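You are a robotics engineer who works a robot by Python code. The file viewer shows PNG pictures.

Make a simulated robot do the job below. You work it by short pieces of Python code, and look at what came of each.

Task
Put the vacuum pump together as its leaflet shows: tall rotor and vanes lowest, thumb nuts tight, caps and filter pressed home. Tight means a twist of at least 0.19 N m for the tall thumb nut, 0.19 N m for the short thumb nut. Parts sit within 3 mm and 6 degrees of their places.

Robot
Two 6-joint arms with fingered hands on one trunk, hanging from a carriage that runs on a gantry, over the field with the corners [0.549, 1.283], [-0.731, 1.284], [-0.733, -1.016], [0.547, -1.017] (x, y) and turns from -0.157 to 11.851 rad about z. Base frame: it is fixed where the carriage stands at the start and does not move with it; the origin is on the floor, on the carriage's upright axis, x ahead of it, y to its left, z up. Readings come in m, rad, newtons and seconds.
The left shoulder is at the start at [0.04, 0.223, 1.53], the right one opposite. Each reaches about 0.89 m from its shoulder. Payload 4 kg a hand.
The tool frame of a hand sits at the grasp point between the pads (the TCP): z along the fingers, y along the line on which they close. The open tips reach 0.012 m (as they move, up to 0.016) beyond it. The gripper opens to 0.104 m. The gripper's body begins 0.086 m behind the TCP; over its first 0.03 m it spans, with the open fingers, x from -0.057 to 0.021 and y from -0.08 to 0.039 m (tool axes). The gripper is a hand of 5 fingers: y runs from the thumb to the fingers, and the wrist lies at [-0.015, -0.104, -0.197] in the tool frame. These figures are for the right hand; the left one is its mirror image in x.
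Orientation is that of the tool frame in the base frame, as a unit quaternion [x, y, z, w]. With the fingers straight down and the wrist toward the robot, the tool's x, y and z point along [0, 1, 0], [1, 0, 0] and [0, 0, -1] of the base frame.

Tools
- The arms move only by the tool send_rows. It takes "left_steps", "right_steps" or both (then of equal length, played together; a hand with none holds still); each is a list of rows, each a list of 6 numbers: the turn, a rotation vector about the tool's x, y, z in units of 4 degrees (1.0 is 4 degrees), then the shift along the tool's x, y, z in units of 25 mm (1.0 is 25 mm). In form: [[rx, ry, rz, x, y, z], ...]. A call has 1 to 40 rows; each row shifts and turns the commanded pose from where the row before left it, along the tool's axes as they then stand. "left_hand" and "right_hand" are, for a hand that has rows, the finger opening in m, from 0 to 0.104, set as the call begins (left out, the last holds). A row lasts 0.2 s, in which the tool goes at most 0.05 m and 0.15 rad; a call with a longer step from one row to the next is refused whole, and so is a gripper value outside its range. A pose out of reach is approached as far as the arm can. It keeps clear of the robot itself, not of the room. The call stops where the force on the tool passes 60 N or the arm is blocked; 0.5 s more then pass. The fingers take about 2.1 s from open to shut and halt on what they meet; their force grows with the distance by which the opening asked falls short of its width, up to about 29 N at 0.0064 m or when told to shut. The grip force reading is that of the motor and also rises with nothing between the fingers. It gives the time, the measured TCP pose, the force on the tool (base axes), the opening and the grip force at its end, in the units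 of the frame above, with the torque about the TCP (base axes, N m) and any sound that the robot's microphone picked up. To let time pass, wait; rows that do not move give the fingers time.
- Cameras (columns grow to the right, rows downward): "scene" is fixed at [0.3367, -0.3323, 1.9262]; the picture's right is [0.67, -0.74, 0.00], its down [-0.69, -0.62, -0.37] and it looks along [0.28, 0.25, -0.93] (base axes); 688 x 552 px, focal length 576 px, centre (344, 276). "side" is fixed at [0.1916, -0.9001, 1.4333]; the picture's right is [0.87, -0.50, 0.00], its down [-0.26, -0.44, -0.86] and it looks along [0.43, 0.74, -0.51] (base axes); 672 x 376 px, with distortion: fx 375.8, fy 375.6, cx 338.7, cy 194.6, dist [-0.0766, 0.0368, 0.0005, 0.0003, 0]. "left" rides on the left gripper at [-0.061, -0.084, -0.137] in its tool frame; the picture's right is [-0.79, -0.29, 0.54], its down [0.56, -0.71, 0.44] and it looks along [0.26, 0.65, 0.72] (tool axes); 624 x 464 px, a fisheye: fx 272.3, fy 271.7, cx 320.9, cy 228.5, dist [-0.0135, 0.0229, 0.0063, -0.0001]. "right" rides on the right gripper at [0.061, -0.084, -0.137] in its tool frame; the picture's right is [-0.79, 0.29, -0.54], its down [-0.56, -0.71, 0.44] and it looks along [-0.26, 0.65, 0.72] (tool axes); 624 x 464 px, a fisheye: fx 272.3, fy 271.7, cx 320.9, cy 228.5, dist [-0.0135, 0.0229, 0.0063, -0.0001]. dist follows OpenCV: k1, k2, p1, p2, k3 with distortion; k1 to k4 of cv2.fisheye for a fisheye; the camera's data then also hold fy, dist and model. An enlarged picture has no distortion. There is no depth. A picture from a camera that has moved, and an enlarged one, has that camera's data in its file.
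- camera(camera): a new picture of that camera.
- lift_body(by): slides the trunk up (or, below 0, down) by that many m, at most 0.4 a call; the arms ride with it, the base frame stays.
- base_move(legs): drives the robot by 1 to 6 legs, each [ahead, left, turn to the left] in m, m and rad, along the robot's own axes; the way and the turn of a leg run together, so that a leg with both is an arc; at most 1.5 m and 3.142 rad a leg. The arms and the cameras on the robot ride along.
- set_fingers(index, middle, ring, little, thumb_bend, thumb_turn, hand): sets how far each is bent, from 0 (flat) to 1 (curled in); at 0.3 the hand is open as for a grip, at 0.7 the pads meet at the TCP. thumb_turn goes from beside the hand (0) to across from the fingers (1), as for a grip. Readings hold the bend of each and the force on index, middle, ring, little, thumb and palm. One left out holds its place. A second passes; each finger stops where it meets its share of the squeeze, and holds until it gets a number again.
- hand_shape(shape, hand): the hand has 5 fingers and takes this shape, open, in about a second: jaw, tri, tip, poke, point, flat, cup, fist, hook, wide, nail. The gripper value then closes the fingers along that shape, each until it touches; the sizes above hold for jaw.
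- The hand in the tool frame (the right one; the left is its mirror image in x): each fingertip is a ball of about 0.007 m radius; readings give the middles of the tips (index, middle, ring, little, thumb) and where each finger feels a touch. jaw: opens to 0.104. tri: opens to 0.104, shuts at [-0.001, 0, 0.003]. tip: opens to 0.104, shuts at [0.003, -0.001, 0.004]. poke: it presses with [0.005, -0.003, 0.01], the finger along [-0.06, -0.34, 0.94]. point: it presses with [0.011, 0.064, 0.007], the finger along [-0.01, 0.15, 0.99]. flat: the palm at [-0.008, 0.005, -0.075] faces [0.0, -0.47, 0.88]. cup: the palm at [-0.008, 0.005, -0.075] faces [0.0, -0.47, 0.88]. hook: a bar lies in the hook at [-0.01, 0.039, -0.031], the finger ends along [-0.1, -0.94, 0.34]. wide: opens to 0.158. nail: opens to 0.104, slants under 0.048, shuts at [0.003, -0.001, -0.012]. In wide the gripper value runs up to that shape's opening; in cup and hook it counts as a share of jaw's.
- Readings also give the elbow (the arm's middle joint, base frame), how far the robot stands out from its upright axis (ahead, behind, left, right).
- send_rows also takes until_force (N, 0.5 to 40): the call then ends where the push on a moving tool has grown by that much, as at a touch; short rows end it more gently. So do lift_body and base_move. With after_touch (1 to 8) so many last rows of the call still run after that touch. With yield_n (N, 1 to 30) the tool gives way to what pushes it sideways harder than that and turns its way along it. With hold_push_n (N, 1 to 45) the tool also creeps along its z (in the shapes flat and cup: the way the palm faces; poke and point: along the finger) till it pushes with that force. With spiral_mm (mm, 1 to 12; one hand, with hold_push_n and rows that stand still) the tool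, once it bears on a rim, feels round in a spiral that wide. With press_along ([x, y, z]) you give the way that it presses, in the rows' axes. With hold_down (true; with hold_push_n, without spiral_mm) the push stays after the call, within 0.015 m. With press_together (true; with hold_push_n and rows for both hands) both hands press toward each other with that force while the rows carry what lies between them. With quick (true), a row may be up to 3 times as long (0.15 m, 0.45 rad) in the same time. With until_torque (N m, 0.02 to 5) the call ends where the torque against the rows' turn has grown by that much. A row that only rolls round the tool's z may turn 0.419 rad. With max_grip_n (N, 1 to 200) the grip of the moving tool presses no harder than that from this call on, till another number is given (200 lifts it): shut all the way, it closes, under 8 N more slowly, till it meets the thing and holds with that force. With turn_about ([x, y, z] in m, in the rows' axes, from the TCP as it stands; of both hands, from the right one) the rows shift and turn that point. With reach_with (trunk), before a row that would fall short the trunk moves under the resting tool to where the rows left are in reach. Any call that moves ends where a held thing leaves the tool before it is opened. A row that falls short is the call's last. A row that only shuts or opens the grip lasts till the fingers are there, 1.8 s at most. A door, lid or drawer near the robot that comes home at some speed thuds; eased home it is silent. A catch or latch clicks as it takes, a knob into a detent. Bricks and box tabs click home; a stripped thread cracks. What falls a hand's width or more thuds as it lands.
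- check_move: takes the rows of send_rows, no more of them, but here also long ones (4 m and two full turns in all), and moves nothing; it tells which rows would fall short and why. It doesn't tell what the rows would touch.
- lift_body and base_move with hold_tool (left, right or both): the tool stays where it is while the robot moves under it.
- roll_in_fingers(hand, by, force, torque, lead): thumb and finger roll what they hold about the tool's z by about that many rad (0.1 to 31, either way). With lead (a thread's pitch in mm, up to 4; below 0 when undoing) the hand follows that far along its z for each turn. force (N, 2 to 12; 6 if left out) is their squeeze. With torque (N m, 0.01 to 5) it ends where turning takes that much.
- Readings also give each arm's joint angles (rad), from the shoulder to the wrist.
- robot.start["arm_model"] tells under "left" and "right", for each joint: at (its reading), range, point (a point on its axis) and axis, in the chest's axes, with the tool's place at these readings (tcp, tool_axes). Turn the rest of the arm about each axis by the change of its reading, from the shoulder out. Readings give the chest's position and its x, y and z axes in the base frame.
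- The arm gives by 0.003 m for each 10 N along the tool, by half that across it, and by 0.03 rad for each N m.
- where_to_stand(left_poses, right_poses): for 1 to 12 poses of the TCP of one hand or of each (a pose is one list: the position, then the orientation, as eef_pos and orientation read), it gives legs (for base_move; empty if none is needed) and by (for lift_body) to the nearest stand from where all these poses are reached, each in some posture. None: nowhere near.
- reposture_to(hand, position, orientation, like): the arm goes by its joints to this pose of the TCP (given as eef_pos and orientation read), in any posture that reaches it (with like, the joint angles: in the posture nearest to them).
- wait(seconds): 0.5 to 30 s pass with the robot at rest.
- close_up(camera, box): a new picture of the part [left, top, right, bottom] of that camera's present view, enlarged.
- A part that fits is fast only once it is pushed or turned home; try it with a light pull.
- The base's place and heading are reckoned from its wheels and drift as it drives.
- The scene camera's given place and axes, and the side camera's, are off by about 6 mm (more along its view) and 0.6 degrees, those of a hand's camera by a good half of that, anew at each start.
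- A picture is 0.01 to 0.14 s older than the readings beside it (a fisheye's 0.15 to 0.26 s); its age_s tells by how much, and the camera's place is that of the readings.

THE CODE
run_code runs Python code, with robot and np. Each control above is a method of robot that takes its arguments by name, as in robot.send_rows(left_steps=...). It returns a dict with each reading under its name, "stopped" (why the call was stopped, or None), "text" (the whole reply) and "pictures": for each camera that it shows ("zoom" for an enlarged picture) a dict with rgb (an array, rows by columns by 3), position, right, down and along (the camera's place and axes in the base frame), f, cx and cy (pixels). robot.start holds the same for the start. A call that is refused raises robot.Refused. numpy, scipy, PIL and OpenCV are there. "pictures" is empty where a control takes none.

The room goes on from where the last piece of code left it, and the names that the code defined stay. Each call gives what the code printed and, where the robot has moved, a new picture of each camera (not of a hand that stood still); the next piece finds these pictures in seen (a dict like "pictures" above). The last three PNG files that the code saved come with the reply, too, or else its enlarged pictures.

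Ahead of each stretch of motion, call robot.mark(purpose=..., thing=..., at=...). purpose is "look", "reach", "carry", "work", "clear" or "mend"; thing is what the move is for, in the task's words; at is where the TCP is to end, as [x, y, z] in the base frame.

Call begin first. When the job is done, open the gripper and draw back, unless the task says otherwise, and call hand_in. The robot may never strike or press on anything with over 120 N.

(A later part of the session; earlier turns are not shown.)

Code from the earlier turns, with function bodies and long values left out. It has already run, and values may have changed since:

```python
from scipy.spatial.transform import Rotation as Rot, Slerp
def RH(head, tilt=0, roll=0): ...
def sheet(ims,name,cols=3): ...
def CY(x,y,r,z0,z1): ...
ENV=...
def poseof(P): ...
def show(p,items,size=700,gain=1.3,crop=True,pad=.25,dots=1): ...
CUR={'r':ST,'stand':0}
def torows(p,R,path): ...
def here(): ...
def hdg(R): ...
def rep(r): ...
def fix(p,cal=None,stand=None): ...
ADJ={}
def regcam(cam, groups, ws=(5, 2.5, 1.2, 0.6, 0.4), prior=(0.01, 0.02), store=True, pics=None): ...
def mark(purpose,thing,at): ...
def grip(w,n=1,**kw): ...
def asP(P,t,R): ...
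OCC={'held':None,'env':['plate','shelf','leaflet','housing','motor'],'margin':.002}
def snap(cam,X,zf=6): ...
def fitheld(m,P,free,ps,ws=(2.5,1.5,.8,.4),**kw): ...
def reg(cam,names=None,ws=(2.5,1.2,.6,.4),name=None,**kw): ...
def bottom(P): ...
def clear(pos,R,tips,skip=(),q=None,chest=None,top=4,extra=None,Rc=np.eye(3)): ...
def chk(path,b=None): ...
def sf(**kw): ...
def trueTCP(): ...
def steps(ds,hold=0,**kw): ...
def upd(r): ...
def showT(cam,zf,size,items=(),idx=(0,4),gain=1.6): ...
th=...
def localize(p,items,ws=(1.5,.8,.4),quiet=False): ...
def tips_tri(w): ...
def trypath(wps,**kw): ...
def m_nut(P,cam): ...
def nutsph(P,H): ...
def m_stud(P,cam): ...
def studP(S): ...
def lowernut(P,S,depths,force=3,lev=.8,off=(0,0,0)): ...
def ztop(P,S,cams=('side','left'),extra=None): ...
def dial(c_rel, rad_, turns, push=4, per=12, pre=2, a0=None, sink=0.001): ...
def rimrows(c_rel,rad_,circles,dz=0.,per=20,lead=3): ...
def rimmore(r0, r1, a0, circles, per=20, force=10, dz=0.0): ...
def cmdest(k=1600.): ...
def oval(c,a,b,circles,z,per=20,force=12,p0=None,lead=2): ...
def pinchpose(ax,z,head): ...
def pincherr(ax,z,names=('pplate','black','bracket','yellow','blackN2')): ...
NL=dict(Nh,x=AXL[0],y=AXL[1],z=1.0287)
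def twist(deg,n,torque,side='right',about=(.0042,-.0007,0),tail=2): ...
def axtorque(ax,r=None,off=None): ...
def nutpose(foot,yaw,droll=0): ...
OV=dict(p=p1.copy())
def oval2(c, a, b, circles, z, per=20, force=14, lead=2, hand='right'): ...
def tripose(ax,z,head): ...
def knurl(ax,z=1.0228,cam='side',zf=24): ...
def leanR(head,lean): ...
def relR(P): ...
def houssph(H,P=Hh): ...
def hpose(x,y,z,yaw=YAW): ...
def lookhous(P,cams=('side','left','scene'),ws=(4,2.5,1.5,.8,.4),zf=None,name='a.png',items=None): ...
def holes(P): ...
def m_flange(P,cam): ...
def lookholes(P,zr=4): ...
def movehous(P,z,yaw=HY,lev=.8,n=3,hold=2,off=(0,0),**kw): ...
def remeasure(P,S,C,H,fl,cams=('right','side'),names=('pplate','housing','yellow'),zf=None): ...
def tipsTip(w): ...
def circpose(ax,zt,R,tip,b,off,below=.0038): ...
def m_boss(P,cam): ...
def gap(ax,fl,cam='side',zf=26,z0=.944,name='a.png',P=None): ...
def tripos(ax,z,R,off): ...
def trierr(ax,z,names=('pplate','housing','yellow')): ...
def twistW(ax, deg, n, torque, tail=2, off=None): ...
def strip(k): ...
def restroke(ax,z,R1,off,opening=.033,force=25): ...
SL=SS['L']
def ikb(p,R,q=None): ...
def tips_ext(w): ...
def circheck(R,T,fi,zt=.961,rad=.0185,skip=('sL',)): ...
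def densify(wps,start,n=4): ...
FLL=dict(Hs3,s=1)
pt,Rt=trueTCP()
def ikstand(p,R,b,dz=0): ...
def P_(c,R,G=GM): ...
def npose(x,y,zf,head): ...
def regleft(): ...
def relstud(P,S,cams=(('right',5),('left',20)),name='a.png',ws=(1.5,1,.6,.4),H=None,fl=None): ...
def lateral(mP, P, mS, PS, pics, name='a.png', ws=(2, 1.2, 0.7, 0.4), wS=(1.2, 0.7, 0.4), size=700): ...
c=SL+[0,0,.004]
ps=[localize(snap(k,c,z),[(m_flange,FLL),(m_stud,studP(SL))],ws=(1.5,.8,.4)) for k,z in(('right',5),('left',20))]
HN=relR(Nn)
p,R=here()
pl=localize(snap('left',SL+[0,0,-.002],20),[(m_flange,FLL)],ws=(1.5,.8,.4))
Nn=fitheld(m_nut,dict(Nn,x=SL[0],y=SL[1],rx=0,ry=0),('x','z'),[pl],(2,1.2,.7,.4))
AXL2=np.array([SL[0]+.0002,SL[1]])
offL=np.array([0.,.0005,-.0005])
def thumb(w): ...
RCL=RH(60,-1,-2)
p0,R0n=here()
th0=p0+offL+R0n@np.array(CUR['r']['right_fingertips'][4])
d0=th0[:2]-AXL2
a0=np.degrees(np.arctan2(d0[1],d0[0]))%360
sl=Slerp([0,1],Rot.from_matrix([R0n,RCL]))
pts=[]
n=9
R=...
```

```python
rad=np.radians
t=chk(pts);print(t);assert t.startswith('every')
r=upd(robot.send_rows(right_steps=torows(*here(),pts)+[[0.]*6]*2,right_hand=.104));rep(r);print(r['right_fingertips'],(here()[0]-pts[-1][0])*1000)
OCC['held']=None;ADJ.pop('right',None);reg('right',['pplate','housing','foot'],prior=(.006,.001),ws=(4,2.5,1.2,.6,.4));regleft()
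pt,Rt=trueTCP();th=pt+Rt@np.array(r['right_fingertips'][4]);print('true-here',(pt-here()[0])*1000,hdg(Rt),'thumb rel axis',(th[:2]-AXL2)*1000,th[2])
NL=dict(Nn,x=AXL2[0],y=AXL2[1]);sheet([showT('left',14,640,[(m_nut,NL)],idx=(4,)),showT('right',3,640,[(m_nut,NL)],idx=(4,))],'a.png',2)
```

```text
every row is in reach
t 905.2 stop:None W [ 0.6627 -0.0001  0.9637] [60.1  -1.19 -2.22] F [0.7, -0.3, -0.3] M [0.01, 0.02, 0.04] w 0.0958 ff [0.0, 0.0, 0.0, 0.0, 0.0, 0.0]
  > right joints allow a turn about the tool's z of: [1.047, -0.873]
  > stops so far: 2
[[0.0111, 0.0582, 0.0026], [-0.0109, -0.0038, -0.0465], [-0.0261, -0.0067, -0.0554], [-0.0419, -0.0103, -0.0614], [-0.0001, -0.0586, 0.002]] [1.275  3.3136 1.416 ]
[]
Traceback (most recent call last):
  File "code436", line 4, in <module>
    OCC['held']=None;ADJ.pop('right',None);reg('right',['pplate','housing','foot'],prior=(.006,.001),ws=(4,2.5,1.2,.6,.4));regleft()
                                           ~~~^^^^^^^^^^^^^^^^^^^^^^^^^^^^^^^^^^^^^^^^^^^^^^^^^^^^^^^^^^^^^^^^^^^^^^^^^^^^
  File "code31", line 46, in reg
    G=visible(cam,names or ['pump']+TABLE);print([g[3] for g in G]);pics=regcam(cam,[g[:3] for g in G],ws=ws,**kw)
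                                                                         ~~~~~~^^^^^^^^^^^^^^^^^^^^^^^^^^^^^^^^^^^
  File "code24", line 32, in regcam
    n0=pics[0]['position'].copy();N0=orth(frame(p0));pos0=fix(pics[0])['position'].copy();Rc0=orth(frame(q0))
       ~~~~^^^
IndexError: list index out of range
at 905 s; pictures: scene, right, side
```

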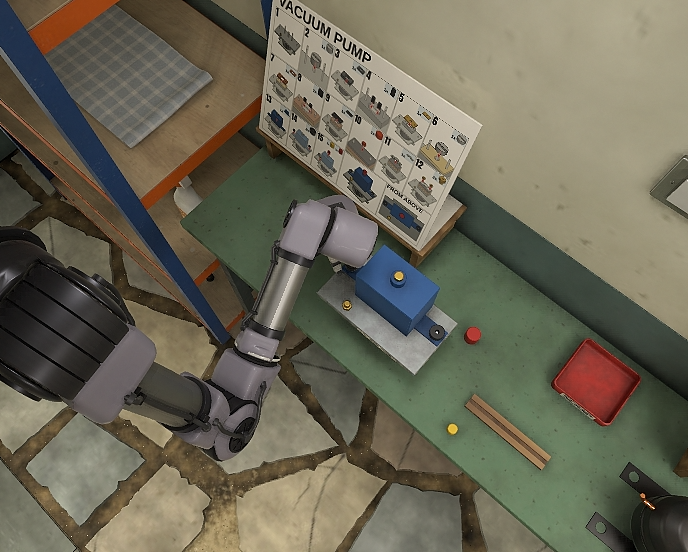

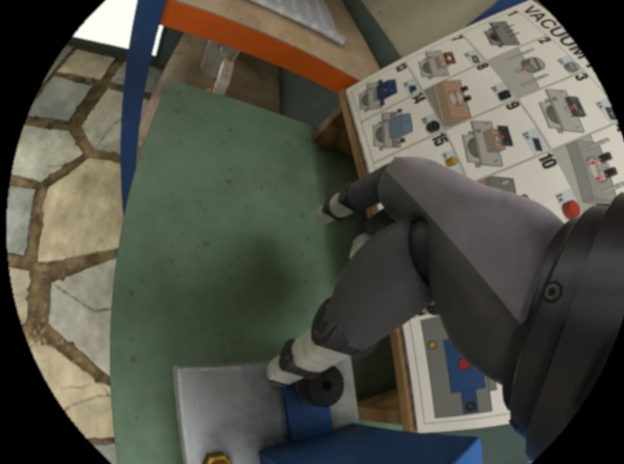

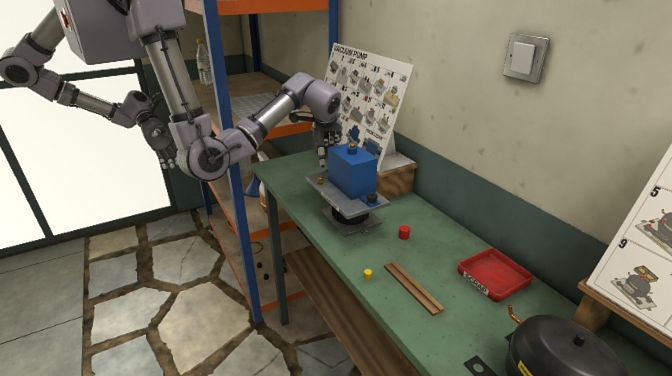

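```python
NL=dict(Nn,x=AXL2[0],y=AXL2[1],z=.9648,rx=0,ry=0)
ADJ.pop('right',None);pics=regcam('right',[(m_flange,FLL,4),(m_nut,NL,6)],prior=(.008,.0003),ws=(4,2.5,1.2,.6,.4));regleft()
pt,Rt=trueTCP();th=pt+Rt@np.array(CUR['r']['right_fingertips'][4]);print('true-here',(pt-here()[0])*1000,hdg(Rt),'thumb rel axis',(th[:2]-AXL2)*1000,th[2])
sheet([showT('left',14,620,[(m_nut,NL)],idx=(4,)),showT('right',3,620,[(m_nut,NL),(m_flange,FLL)],idx=(4,)),showT('side',14,620,[],idx=(4,))],'a.png',3)
```

```text
right reg [ 5.52 -3.13 -9.22] [-0. -0.  0.] [(38, 0.95), (61, 0.74)]
left reg [-0.38 -1.55  2.43] [ 0.09  0.13 -0.07] [(397, 0.88), (219, 0.72), (149, 0.99)]
true-here [  6.0678  -2.8626 -10.5847] [60.0995 -1.1874 -2.2154] thumb rel axis [-19.5344  10.8519] 0.9523354367943141
at 909 s; pictures: a.png
```

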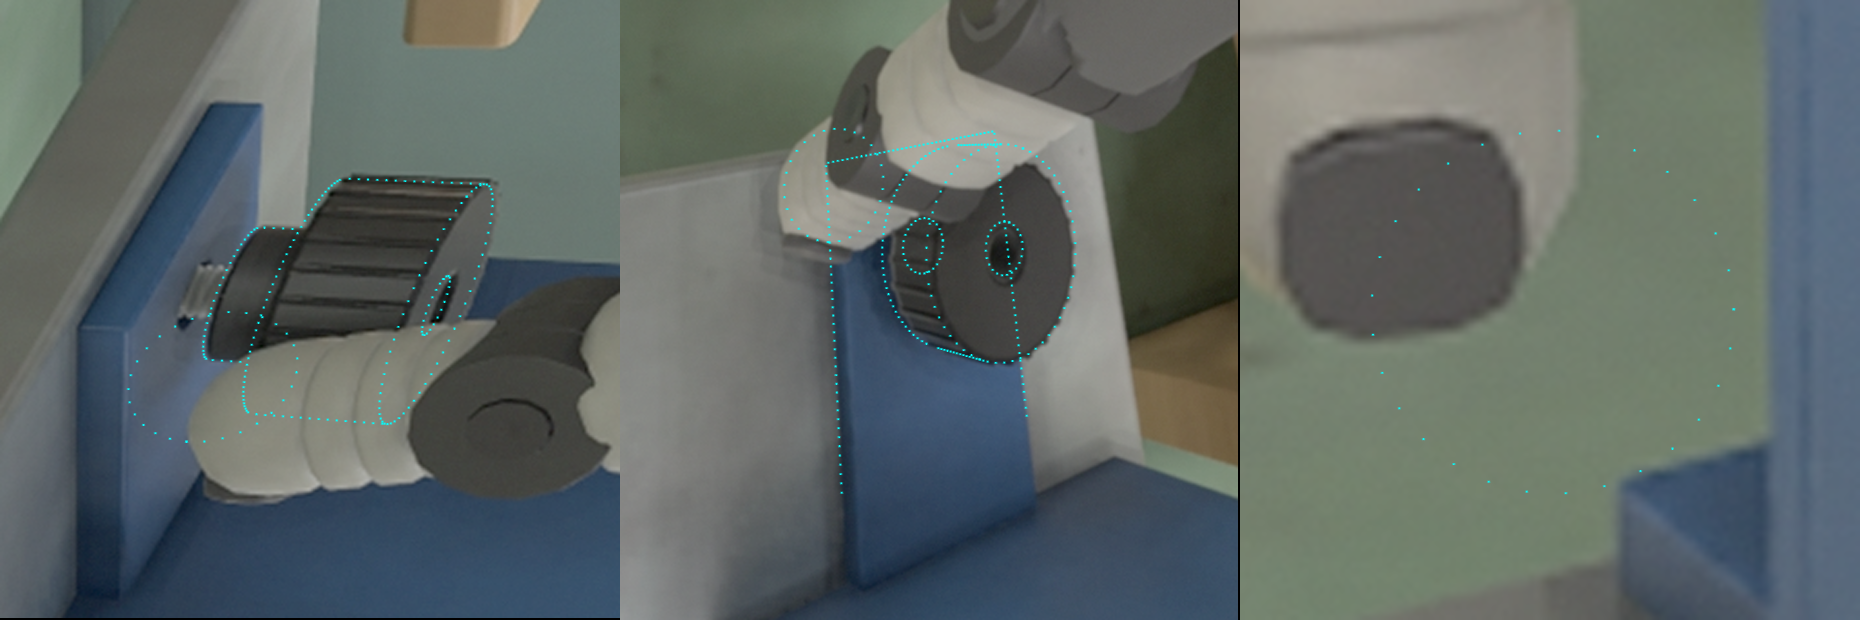

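```python
ADJ.pop('right',None)
def showW(cam,zf,size,T,items=(),gain=1.6):
    T=np.atleast_2d(T);p=snap(cam,T.mean(0),zf);q=fix(p)
    def m_t(P,cm):
        out=[]
        for t in T:
            d=t-q['position'];d/=np.linalg.norm(d);e1=np.cross(d,[0,0,1]);e1/=np.linalg.norm(e1);e2=np.cross(d,e1);a=np.linspace(0,6.283,30)[:,None];out.append(t+.007*(np.cos(a)*e1+np.sin(a)*e2))
        return out
    return show(p,list(items)+[(m_t,dict(x=0,y=0,z=0,yaw=0))],size,pad=.6,gain=gain,dots=.6)
p,R=here();th=p+R@np.array(CUR['r']['right_fingertips'][4]);print((th[:2]-AXL2)*1000,th[2])
sheet([showW('left',12,620,th,[(m_nut,NL)]),showW('side',14,620,th),showW('right',3,620,th,[(m_nut,NL)])],'a.png',3)
```

```text
[-25.6023  13.7146] 0.9629199703859525
at 911 s; pictures: a.png
```

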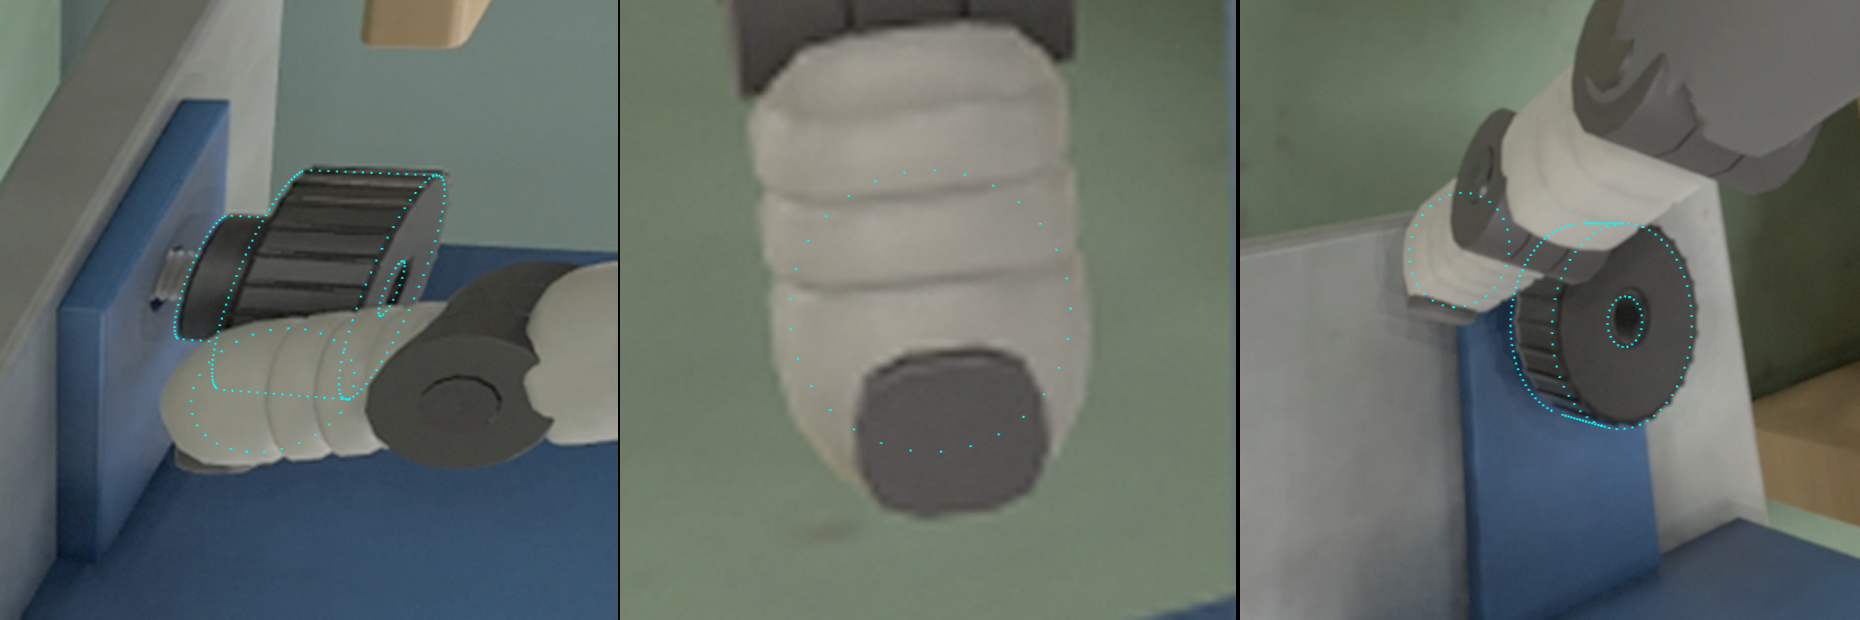

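```python
p,R=here();tv=R@np.array(CUR['r']['right_fingertips'][4]);yt=R[:2,1]/np.linalg.norm(R[:2,1])
cL=AXL2+.0008*yt-tv[:2];zL=lambda top: top-.003-tv[2]
OV['p']=p-np.array([.0006,.0016,.0007])
def topL(P):
    regleft();pl=localize(snap('left',SL+[0,0,-.002],20),[(m_flange,FLL)],ws=(1.5,.8,.4),quiet=True)
    P=fitheld(m_nut,P,('x','z'),[pl],(1.5,1,.6,.4));print('top-flange',round((P['z']-FLL['z'])*1000,2))
    sheet([show(pl,[(m_nut,P),(m_flange,FLL)],620,pad=.05,gain=1.7,dots=.5),snap('right',SL,4)['rgb']],'a.png',2);return P
NL=topL(dict(NL,z=.9652))
r=oval2(cL,.016,.016,1.5,zL(NL['z']-.001),force=13,lead=3)
NL=topL(dict(NL,z=NL['z']-.0008))
```

```text
left reg [-0.71 -1.59  3.01] [ 0.11  0.18 -0.04] [(396, 0.89), (219, 0.73), (150, 0.99)]
{'x': 660.16, 'z': 964.93} [('left', 128, 0.57)]
top-flange 22.04
t 922.0 stop:None W [ 0.7055 -0.0152  0.9619] [60.57 -1.11 -2.07] F [4.2, 1.0, 0.0] M [0.0, -0.01, 0.16] w 0.0914 ff [0.0, 0.0, 0.1, 0.0, 4.6, 0.0]
  > right joints allow a turn about the tool's z of: [1.396, -0.873]
  > stops so far: 2
vs last row [2.1045 4.2555 0.1893] rel centre [16.8067 -2.0568] [None, None, None, None, array([ 0.6713, -0.0645,  0.9655])]
left reg [ 0.63 -1.17  3.39] [ 0.16  0.2  -0.08] [(426, 0.85), (218, 0.71), (149, 0.99)]
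{'x': 660.35, 'z': 964.19} [('left', 182, 0.6)]
top-flange 21.3
at 924 s; pictures: scene, right, side, a.png
```

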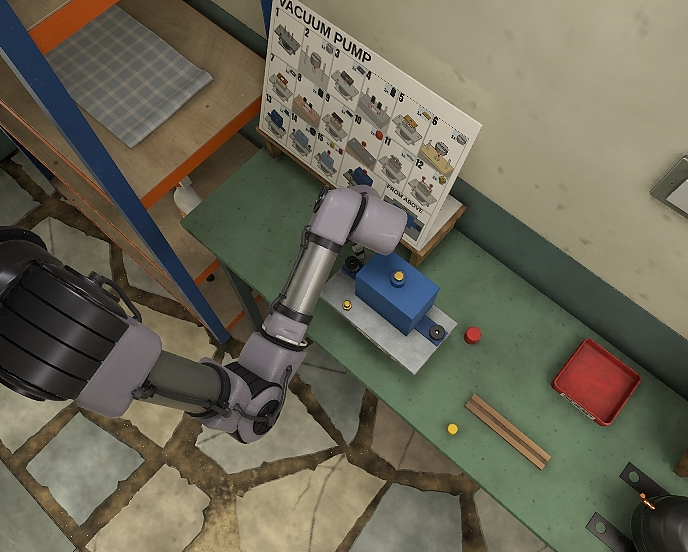

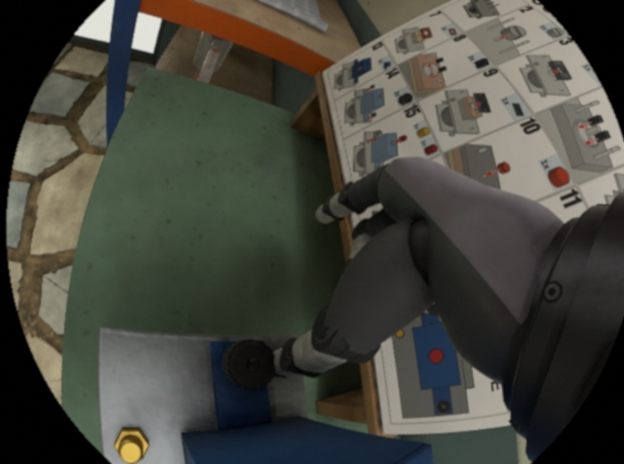

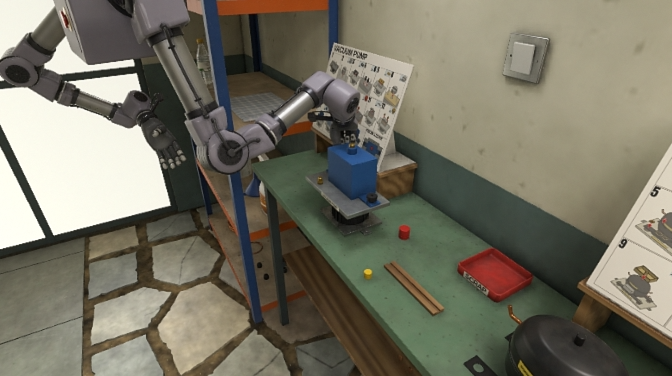

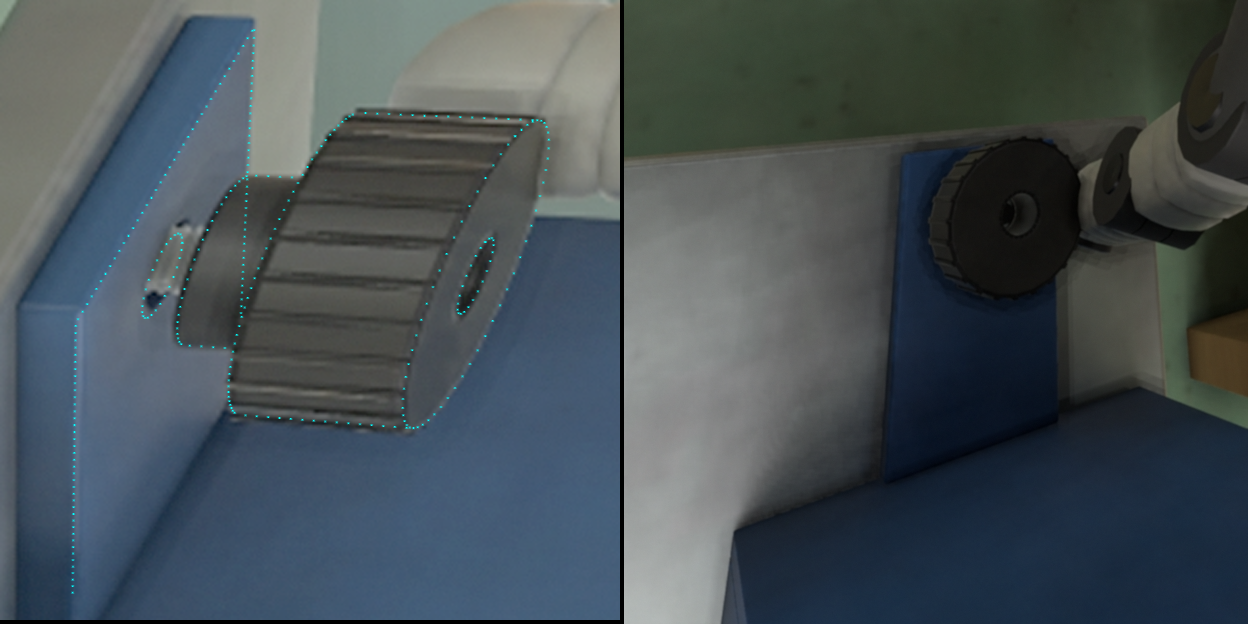

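```python
print(clear(*here(),np.array(CUR['r']['right_fingertips']),('nutL','sL'),top=4))
cL=cL+[0,-.0006]
for i in range(2):
    z0=NL['z'];r=oval2(cL,.0153,.0153,2,zL(max(NL['z']-.0013,.9612)),force=13,lead=2)
    NL=topL(dict(NL,z=NL['z']-.0011))
    if r.get('stopped') or NL['z']<.9614 or z0-NL['z']<.0005: break
```

```text
[(13.1, 'flange', 't'), (16.8, 'plate', 't'), (20.3, 'leaflet', 'l'), (30.2, 'housing', 't')]
t 934.2 stop:None W [ 0.704  -0.0177  0.9611] [60.32 -1.08 -2.18] F [2.8, 1.4, -0.1] M [0.01, 0.0, 0.2] w 0.1012 ff [0.0, 0.0, 0.1, 0.0, 3.2, 0.0]
  > right joints allow a turn about the tool's z of: [1.396, -0.873]
  > stops so far: 2
vs last row [1.0466 1.5834 0.4272] rel centre [15.308  -3.9576] [None, None, None, None, array([ 0.6692, -0.0704,  0.9652])]
left reg [-0.56 -2.28  2.81] [ 0.18  0.18 -0.04] [(422, 0.85), (218, 0.72), (152, 0.97)]
{'x': 660.69, 'z': 962.79} [('left', 182, 0.59)]
top-flange 19.9
t 942.7 stop:None W [ 0.7035 -0.0177  0.9611] [60.58 -1.14 -1.96] F [2.9, -0.8, 0.1] M [-0.02, 0.05, 0.18] w 0.0935 ff [0.0, 0.0, 0.0, 0.1, 2.8, 0.1]
  > right joints allow a turn about the tool's z of: [1.396, -0.873]
  > stops so far: 2
vs last row [0.5466 1.5832 1.8291] rel centre [14.808  -3.9579] [None, None, None, None, array([ 0.6696, -0.0704,  0.9636])]
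left reg [-0.9  -1.73  2.86] [ 0.22  0.12 -0.05] [(402, 0.81), (216, 0.71), (150, 0.99)]
{'x': 660.68, 'z': 961.48} [('left', 175, 0.61)]
top-flange 18.59
at 944 s; pictures: scene, side, a.png
```

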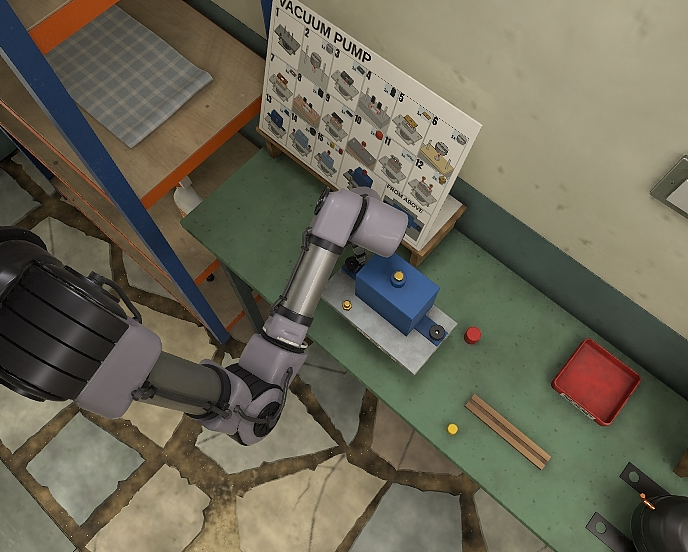

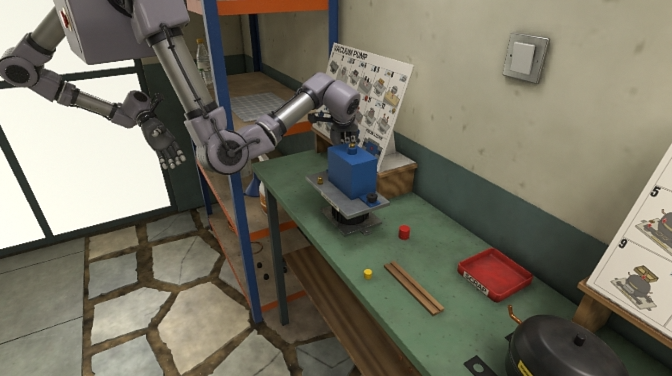

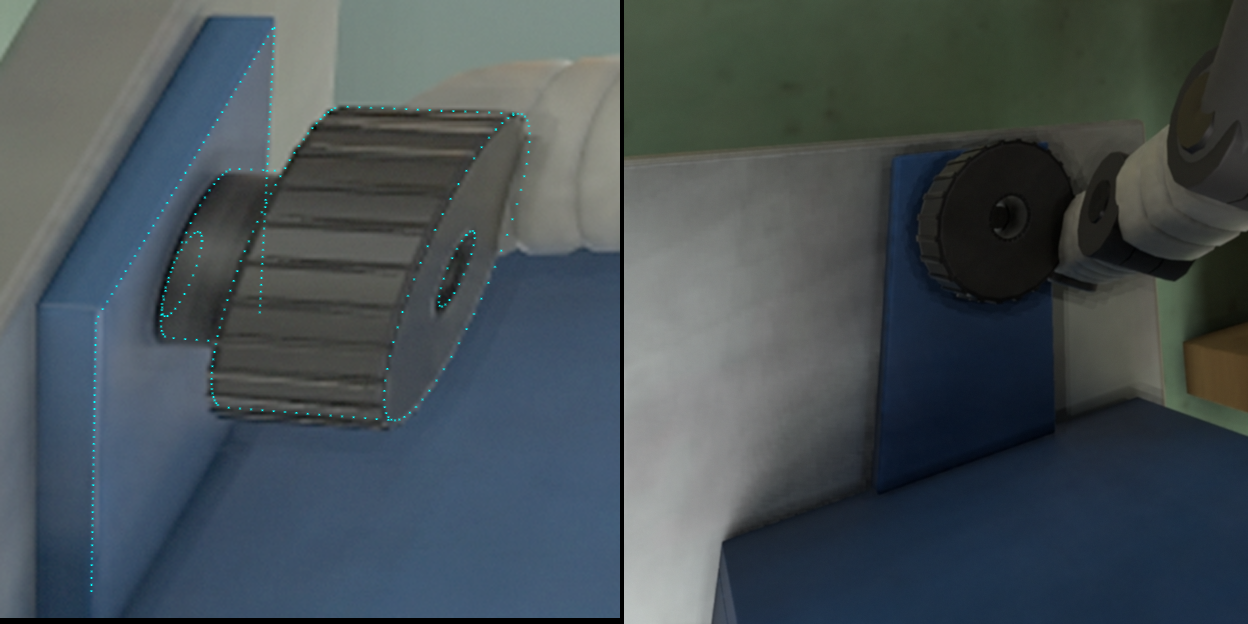

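```python
z0=NL['z'];r=oval2(cL,.0153,.0153,1.35,zL(.9606),force=13,lead=1)
NL=topL(dict(NL,z=NL['z']-.0005))
```

```text
t 952.0 stop:stopped in row 26 (right hand): the force on the tool changed by as much as was asked; the commanded pose now lies on the row's line, as far along as the tool got W [ 0.6905 -0.0333  0.9621] [61.29 -1.15 -2.42] F [1.3, -3.6, 0.1] M [0.01, 0.05, 0.16] w 0.0926 ff [0.0, 0.0, 0.0, 0.1, 3.6, 0.0]
  > right joints allow a turn about the tool's z of: [1.571, -0.873]
  > stops so far: 2
  > stopped in row 26 (right hand): the force on the tool changed by as much as was asked; the commanded pose now lies on the row's line, as far along as the tool got
vs last row [ 14.6814 -11.2838   3.72  ] rel centre [  1.816  -19.5646] [None, None, None, None, array([ 0.6591, -0.0772,  0.964 ])]
left reg [ 1.44 -1.52  4.87] [ 0.14  0.28 -0.03] [(377, 0.79), (216, 0.69), (152, 0.97)]
{'x': 660.98, 'z': 961.33} [('left', 103, 0.67)]
top-flange 18.44
at 954 s; pictures: scene, right, side, a.png
```

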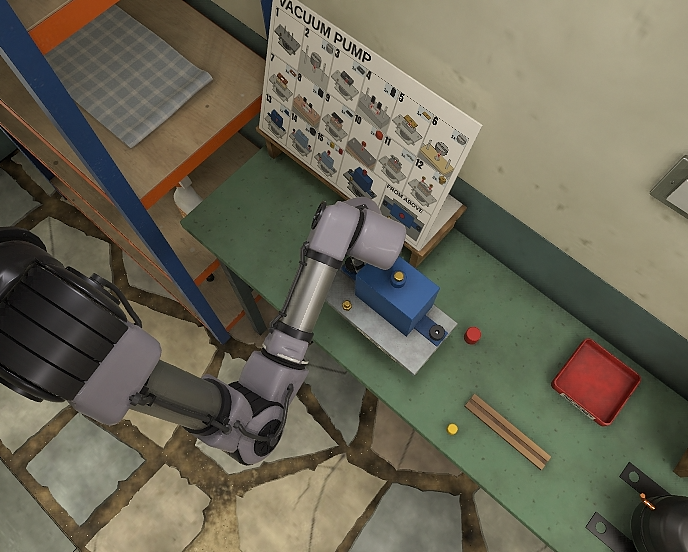

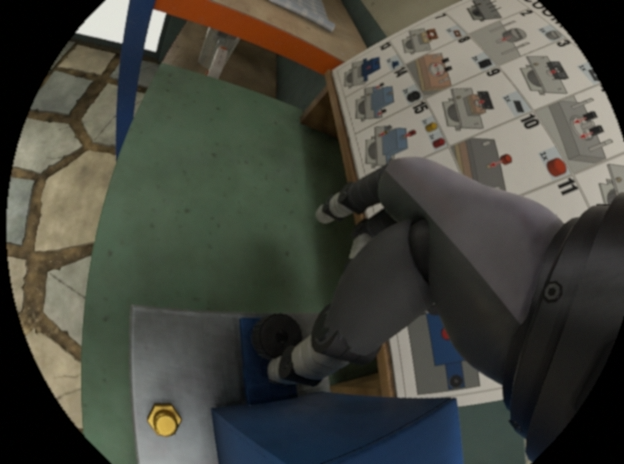

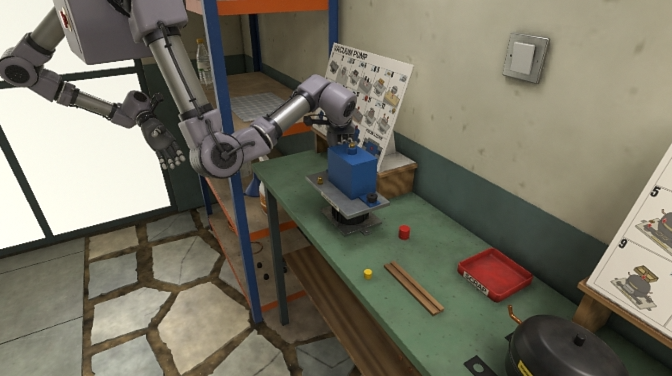

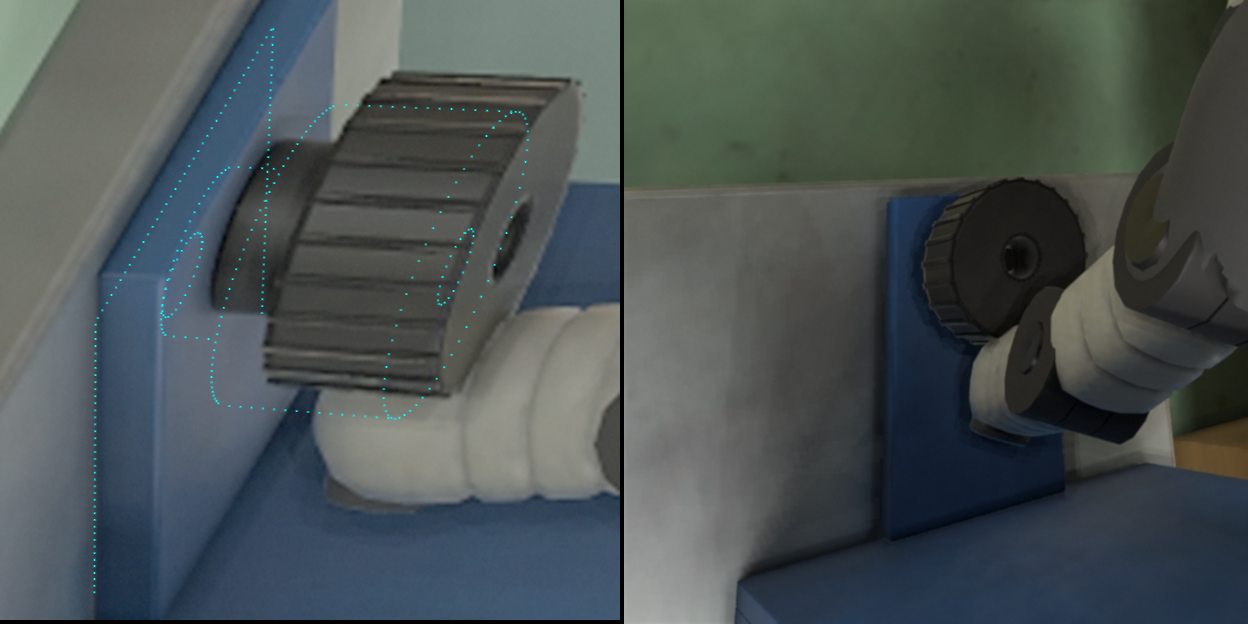

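```python
def topL(P):
    regleft();p=snap('left',SL+[0,0,-.002],20);pl=localize(p,[(m_flange,FLL),(m_nut,P)],ws=(7,5,3,1.5),quiet=True);pl=localize(pl,[(m_flange,FLL)],ws=(1.2,.8,.4))
    P=fitheld(m_nut,P,('x','z'),[pl],(1.5,1,.6,.4));print('top-flange',round((P['z']-FLL['z'])*1000,2))
    sheet([show(pl,[(m_nut,P),(m_flange,FLL)],700,pad=.05,gain=1.7,dots=.5),snap('left',SL+[0,0,-.011],40)['rgb']],'a.png',2);return P
NL=topL(dict(NL,x=AXL2[0]+.001,z=.961));print(CUR['r']['chest position'])
```

```text
left reg [-0.08 -1.37  2.09] [ 0.2   0.18 -0.16] [(381, 0.85), (217, 0.71), (148, 0.99)]
left local shift mm [0.01 0.04] 113 0.89
{'x': 660.48, 'z': 960.87} [('left', 184, 0.54)]
top-flange 17.97
[0.1984, 0.1791, 1.4215]
at 957 s; pictures: a.png
```

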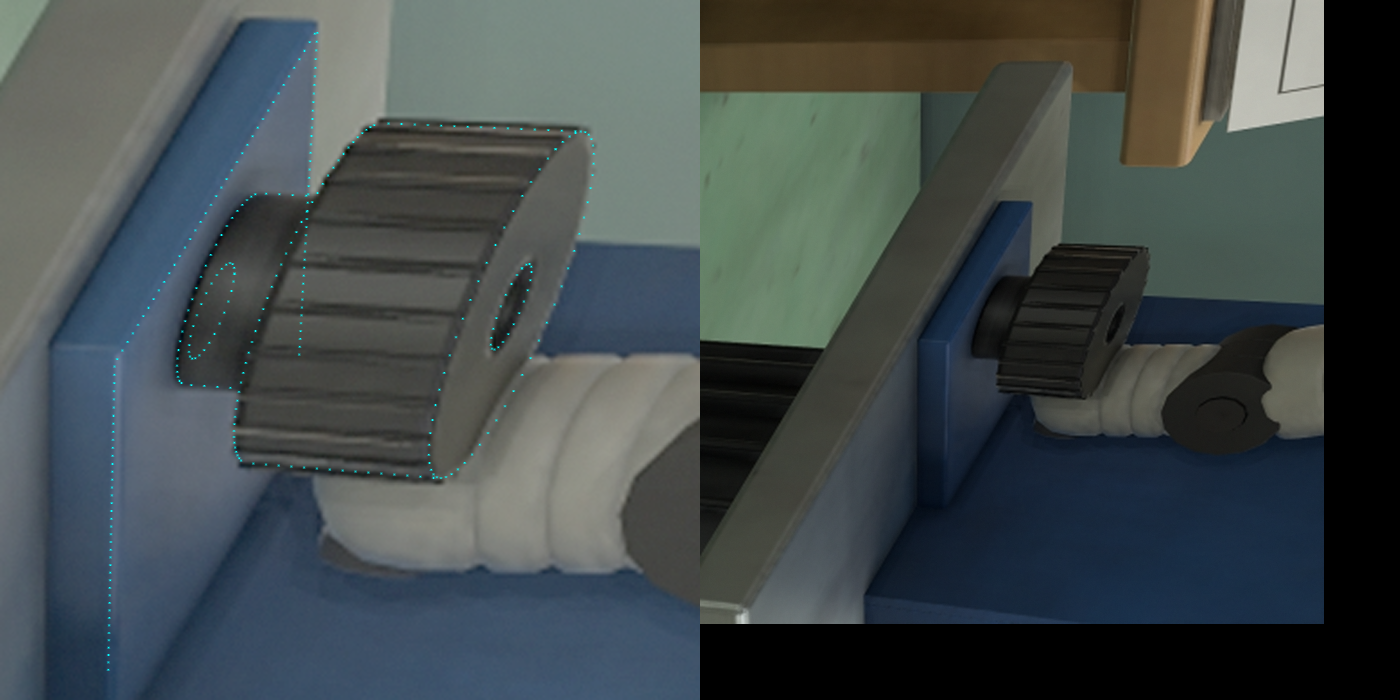

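```python
ENV['nutL']=CY(*AXL2,.0128,.943,.961);offL=np.array([0.,0.,-.001])
RTL=lambda h: RH(h,-2,-12)
pT=tripos(AXL2,.9555,RTL(50),offL);print(pT)
mark('reach','short thumb nut',pT)
steps([[0,-1,5],[0,-1,15]],hold=0)
p0,R0n=here();pe=pT+[0,.006,.023];sl=Slerp([0,1],Rot.from_matrix([R0n,RTL(50)]))
pts=[(p0+(pe-p0)*np.array([a,a,min(1,a*3)]),sl(a).as_matrix()) for a in(.04,.14,.28,.44,.6,.76,.9,1)]
for k,(p,R) in enumerate(pts):
    w=max(.034,.1-.045*(.2*(k+1)));T=tipsTip(w);T[4]=thumb(w);print(round(w,3),clear(p+offL,R,T,('sL',),top=2))
t=chk(pts);assert t.startswith('every'),t
r=upd(robot.send_rows(right_steps=torows(p0,R0n,pts)+[[0.]*6],right_hand=.034,max_grip_n=26));rep(r);print(r['right_fingertips'],r['right_bend'],(here()[0]-pe)*1000)
for T in([[-.027,-.004,-.03],[-.045,-.005,-.035]],[[-.026,.008,0],[-.045,.009,-.012]],[[-.031,.065,-.003],[-.056,.06,-.02]]):
    TT=tips_tri(.034);TT[2:4]=T;print(clear(here()[0]+offL,here()[1],TT,('sL',),top=3))
```

```text
[ 0.6575 -0.0638  0.9597]
t 958.0 stop:None W [ 0.6875 -0.0309  0.9733] [60.1  -1.28 -1.88] F [-0.4, -0.1, -0.5] M [-0.03, -0.04, 0.02] w 0.0936 ff [0.0, 0.1, 0.1, 0.0, 0.1, 0.1]
  > right joints allow a turn about the tool's z of: [1.571, -0.873]
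  > stops so far: 2
  tip [0.7069 0.025  0.969 ] None
0.091 [(4.9, 'nutL', 't'), (15.9, 'housing', 't')]
0.082 [(7.3, 'nutL', 't'), (16.5, 'housing', 't')]
0.073 [(10.9, 'nutL', 't'), (16.3, 'housing', 't')]
0.064 [(12.1, 'nutL', 't'), (15.8, 'housing', 't')]
0.055 [(12.0, 'nutL', 't'), (15.2, 'housing', 't')]
0.046 [(12.4, 'nutL', 't'), (14.2, 'housing', 't')]
0.037 [(12.8, 'nutL', 't'), (13.5, 'housing', 't')]
0.034 [(12.4, 'housing', 't'), (13.9, 'nutL', 't')]
t 960.4 stop:None W [ 0.6569 -0.0608  0.983 ] [ 50.43  -2.01 -12.07] F [-0.1, 0.2, 0.1] M [0.0, 0.0, -0.02] w 0.0322 ff [0.0, 0.0, 0.0, 0.0, 0.1, 0.1]
  > right joints allow a turn about the tool's z of: [1.222, -1.047]
  > stops so far: 2
[[0.0086, 0.0229, 0.0033], [-0.0109, -0.0038, -0.0465], [-0.0261, -0.0067, -0.0554], [-0.0419, -0.0103, -0.0614], [-0.0006, -0.0243, 0.0047]] [0.57, 0.93, 0.95, 0.96, 0.58, 1.0] [-0.5919 -2.9995  0.3105]
[(9.4, 'housing', 't'), (13.9, 'nutL', 'i'), (28.7, 'flange', 'i')]
[(9.4, 'housing', 't'), (13.9, 'nutL', 'i'), (28.7, 'flange', 'i')]
[(9.4, 'housing', 't'), (13.9, 'nutL', 'i'), (28.7, 'flange', 'i')]
at 960 s; pictures: scene, right, side
```

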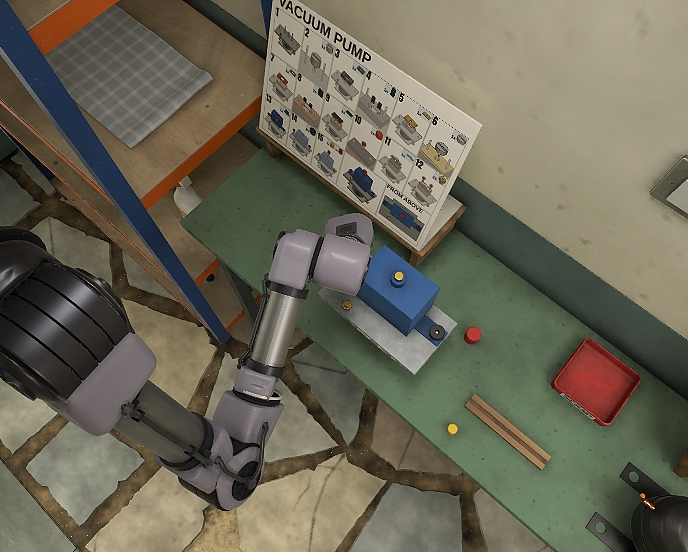

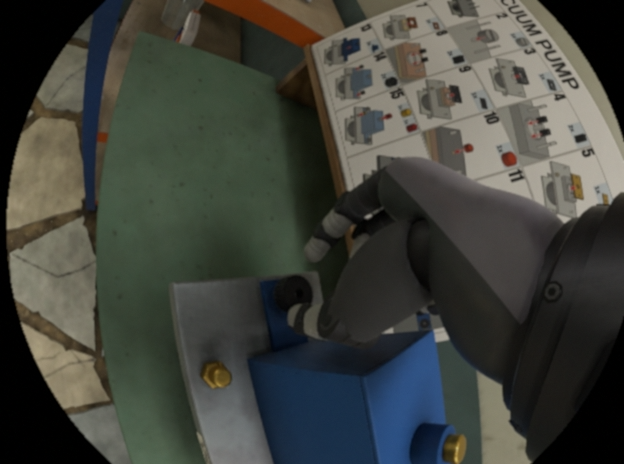

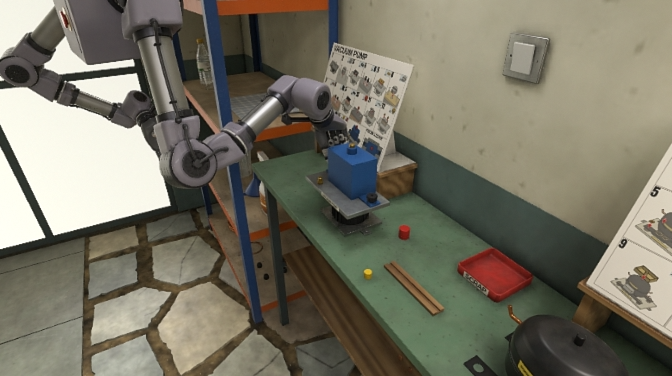

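```python
sf(middle=.57,ring=.3,little=.3)
Tn=np.array(CUR['r']['right_fingertips']);print(clear(pT+offL,RTL(50),Tn,('sL',),top=4))
p0,R0n=here();d=(pT-p0)*1000;print(d)
steps([d*[.2,.1,.15],d*[.6,.4,.5],d*[.9,.8,.85],d],hold=2,until_force=4)
p,R=here();T3=(np.array(CUR['r']['right_fingertips'])@R.T+p)[[0,1,4]];print(np.round((T3-np.r_[AXL2,.961])*1000,1))
regleft();ADJ.pop('right',None)
sheet([showW('left',12,620,T3,[(m_nut,dict(NL,x=AXL2[0]))]),showW('right',3,620,T3,[(m_nut,dict(NL,x=AXL2[0]))]),snap('left',SL+[0,0,.04],5)['rgb']],'a.png',3)
```

```text
t 961.7 stop:None W [ 0.6569 -0.0607  0.983 ] [ 50.43  -2.01 -12.07] F [-0.3, -0.2, 0.3] M [0.01, -0.02, -0.02] w 0.0341 ff [0.1, 0.1, 0.0, 0.1, 0.0, 0.1]
  > stops so far: 2
  tips [[0.0086, 0.0229, 0.0033], [-0.0102, 0.0108, -0.0212], [-0.027, 0.0035, -0.0286], [-0.0442, 0.0003, -0.0395], [-0.0006, -0.0243, 0.0047]] [0.57, 0.77, 0.79, 0.81, 0.57, 1.0] None
[(4.5, 'nutL', 'i'), (5.6, 'flange', 't'), (7.9, 'housing', 't'), (9.2, 'plate', 'i')]
[  0.5919  -3.1005 -23.3105]
t 963.6 stop:None W [ 0.6559 -0.0631  0.9602] [ 50.43  -2.01 -12.07] F [-0.1, 0.3, 0.8] M [0.0, 0.0, 0.0] w 0.0343 ff [0.0, 0.0, 0.1, 0.0, 0.0, 0.0]
  > right joints allow a turn about the tool's z of: [1.396, -1.047]
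  > stops so far: 2
  tip [ 0.6644 -0.0407  0.9544] None
[[  5.2  24.   -6.6]
 [ 20.7  14.2  -2.9]
 [-17.7 -18.2  -4.4]]
left reg [-1.09 -2.12  1.74] [0.06 0.15 0.01] [(331, 0.83), (209, 0.72), (150, 0.99)]
at 964 s; pictures: scene, right, side, a.png
```

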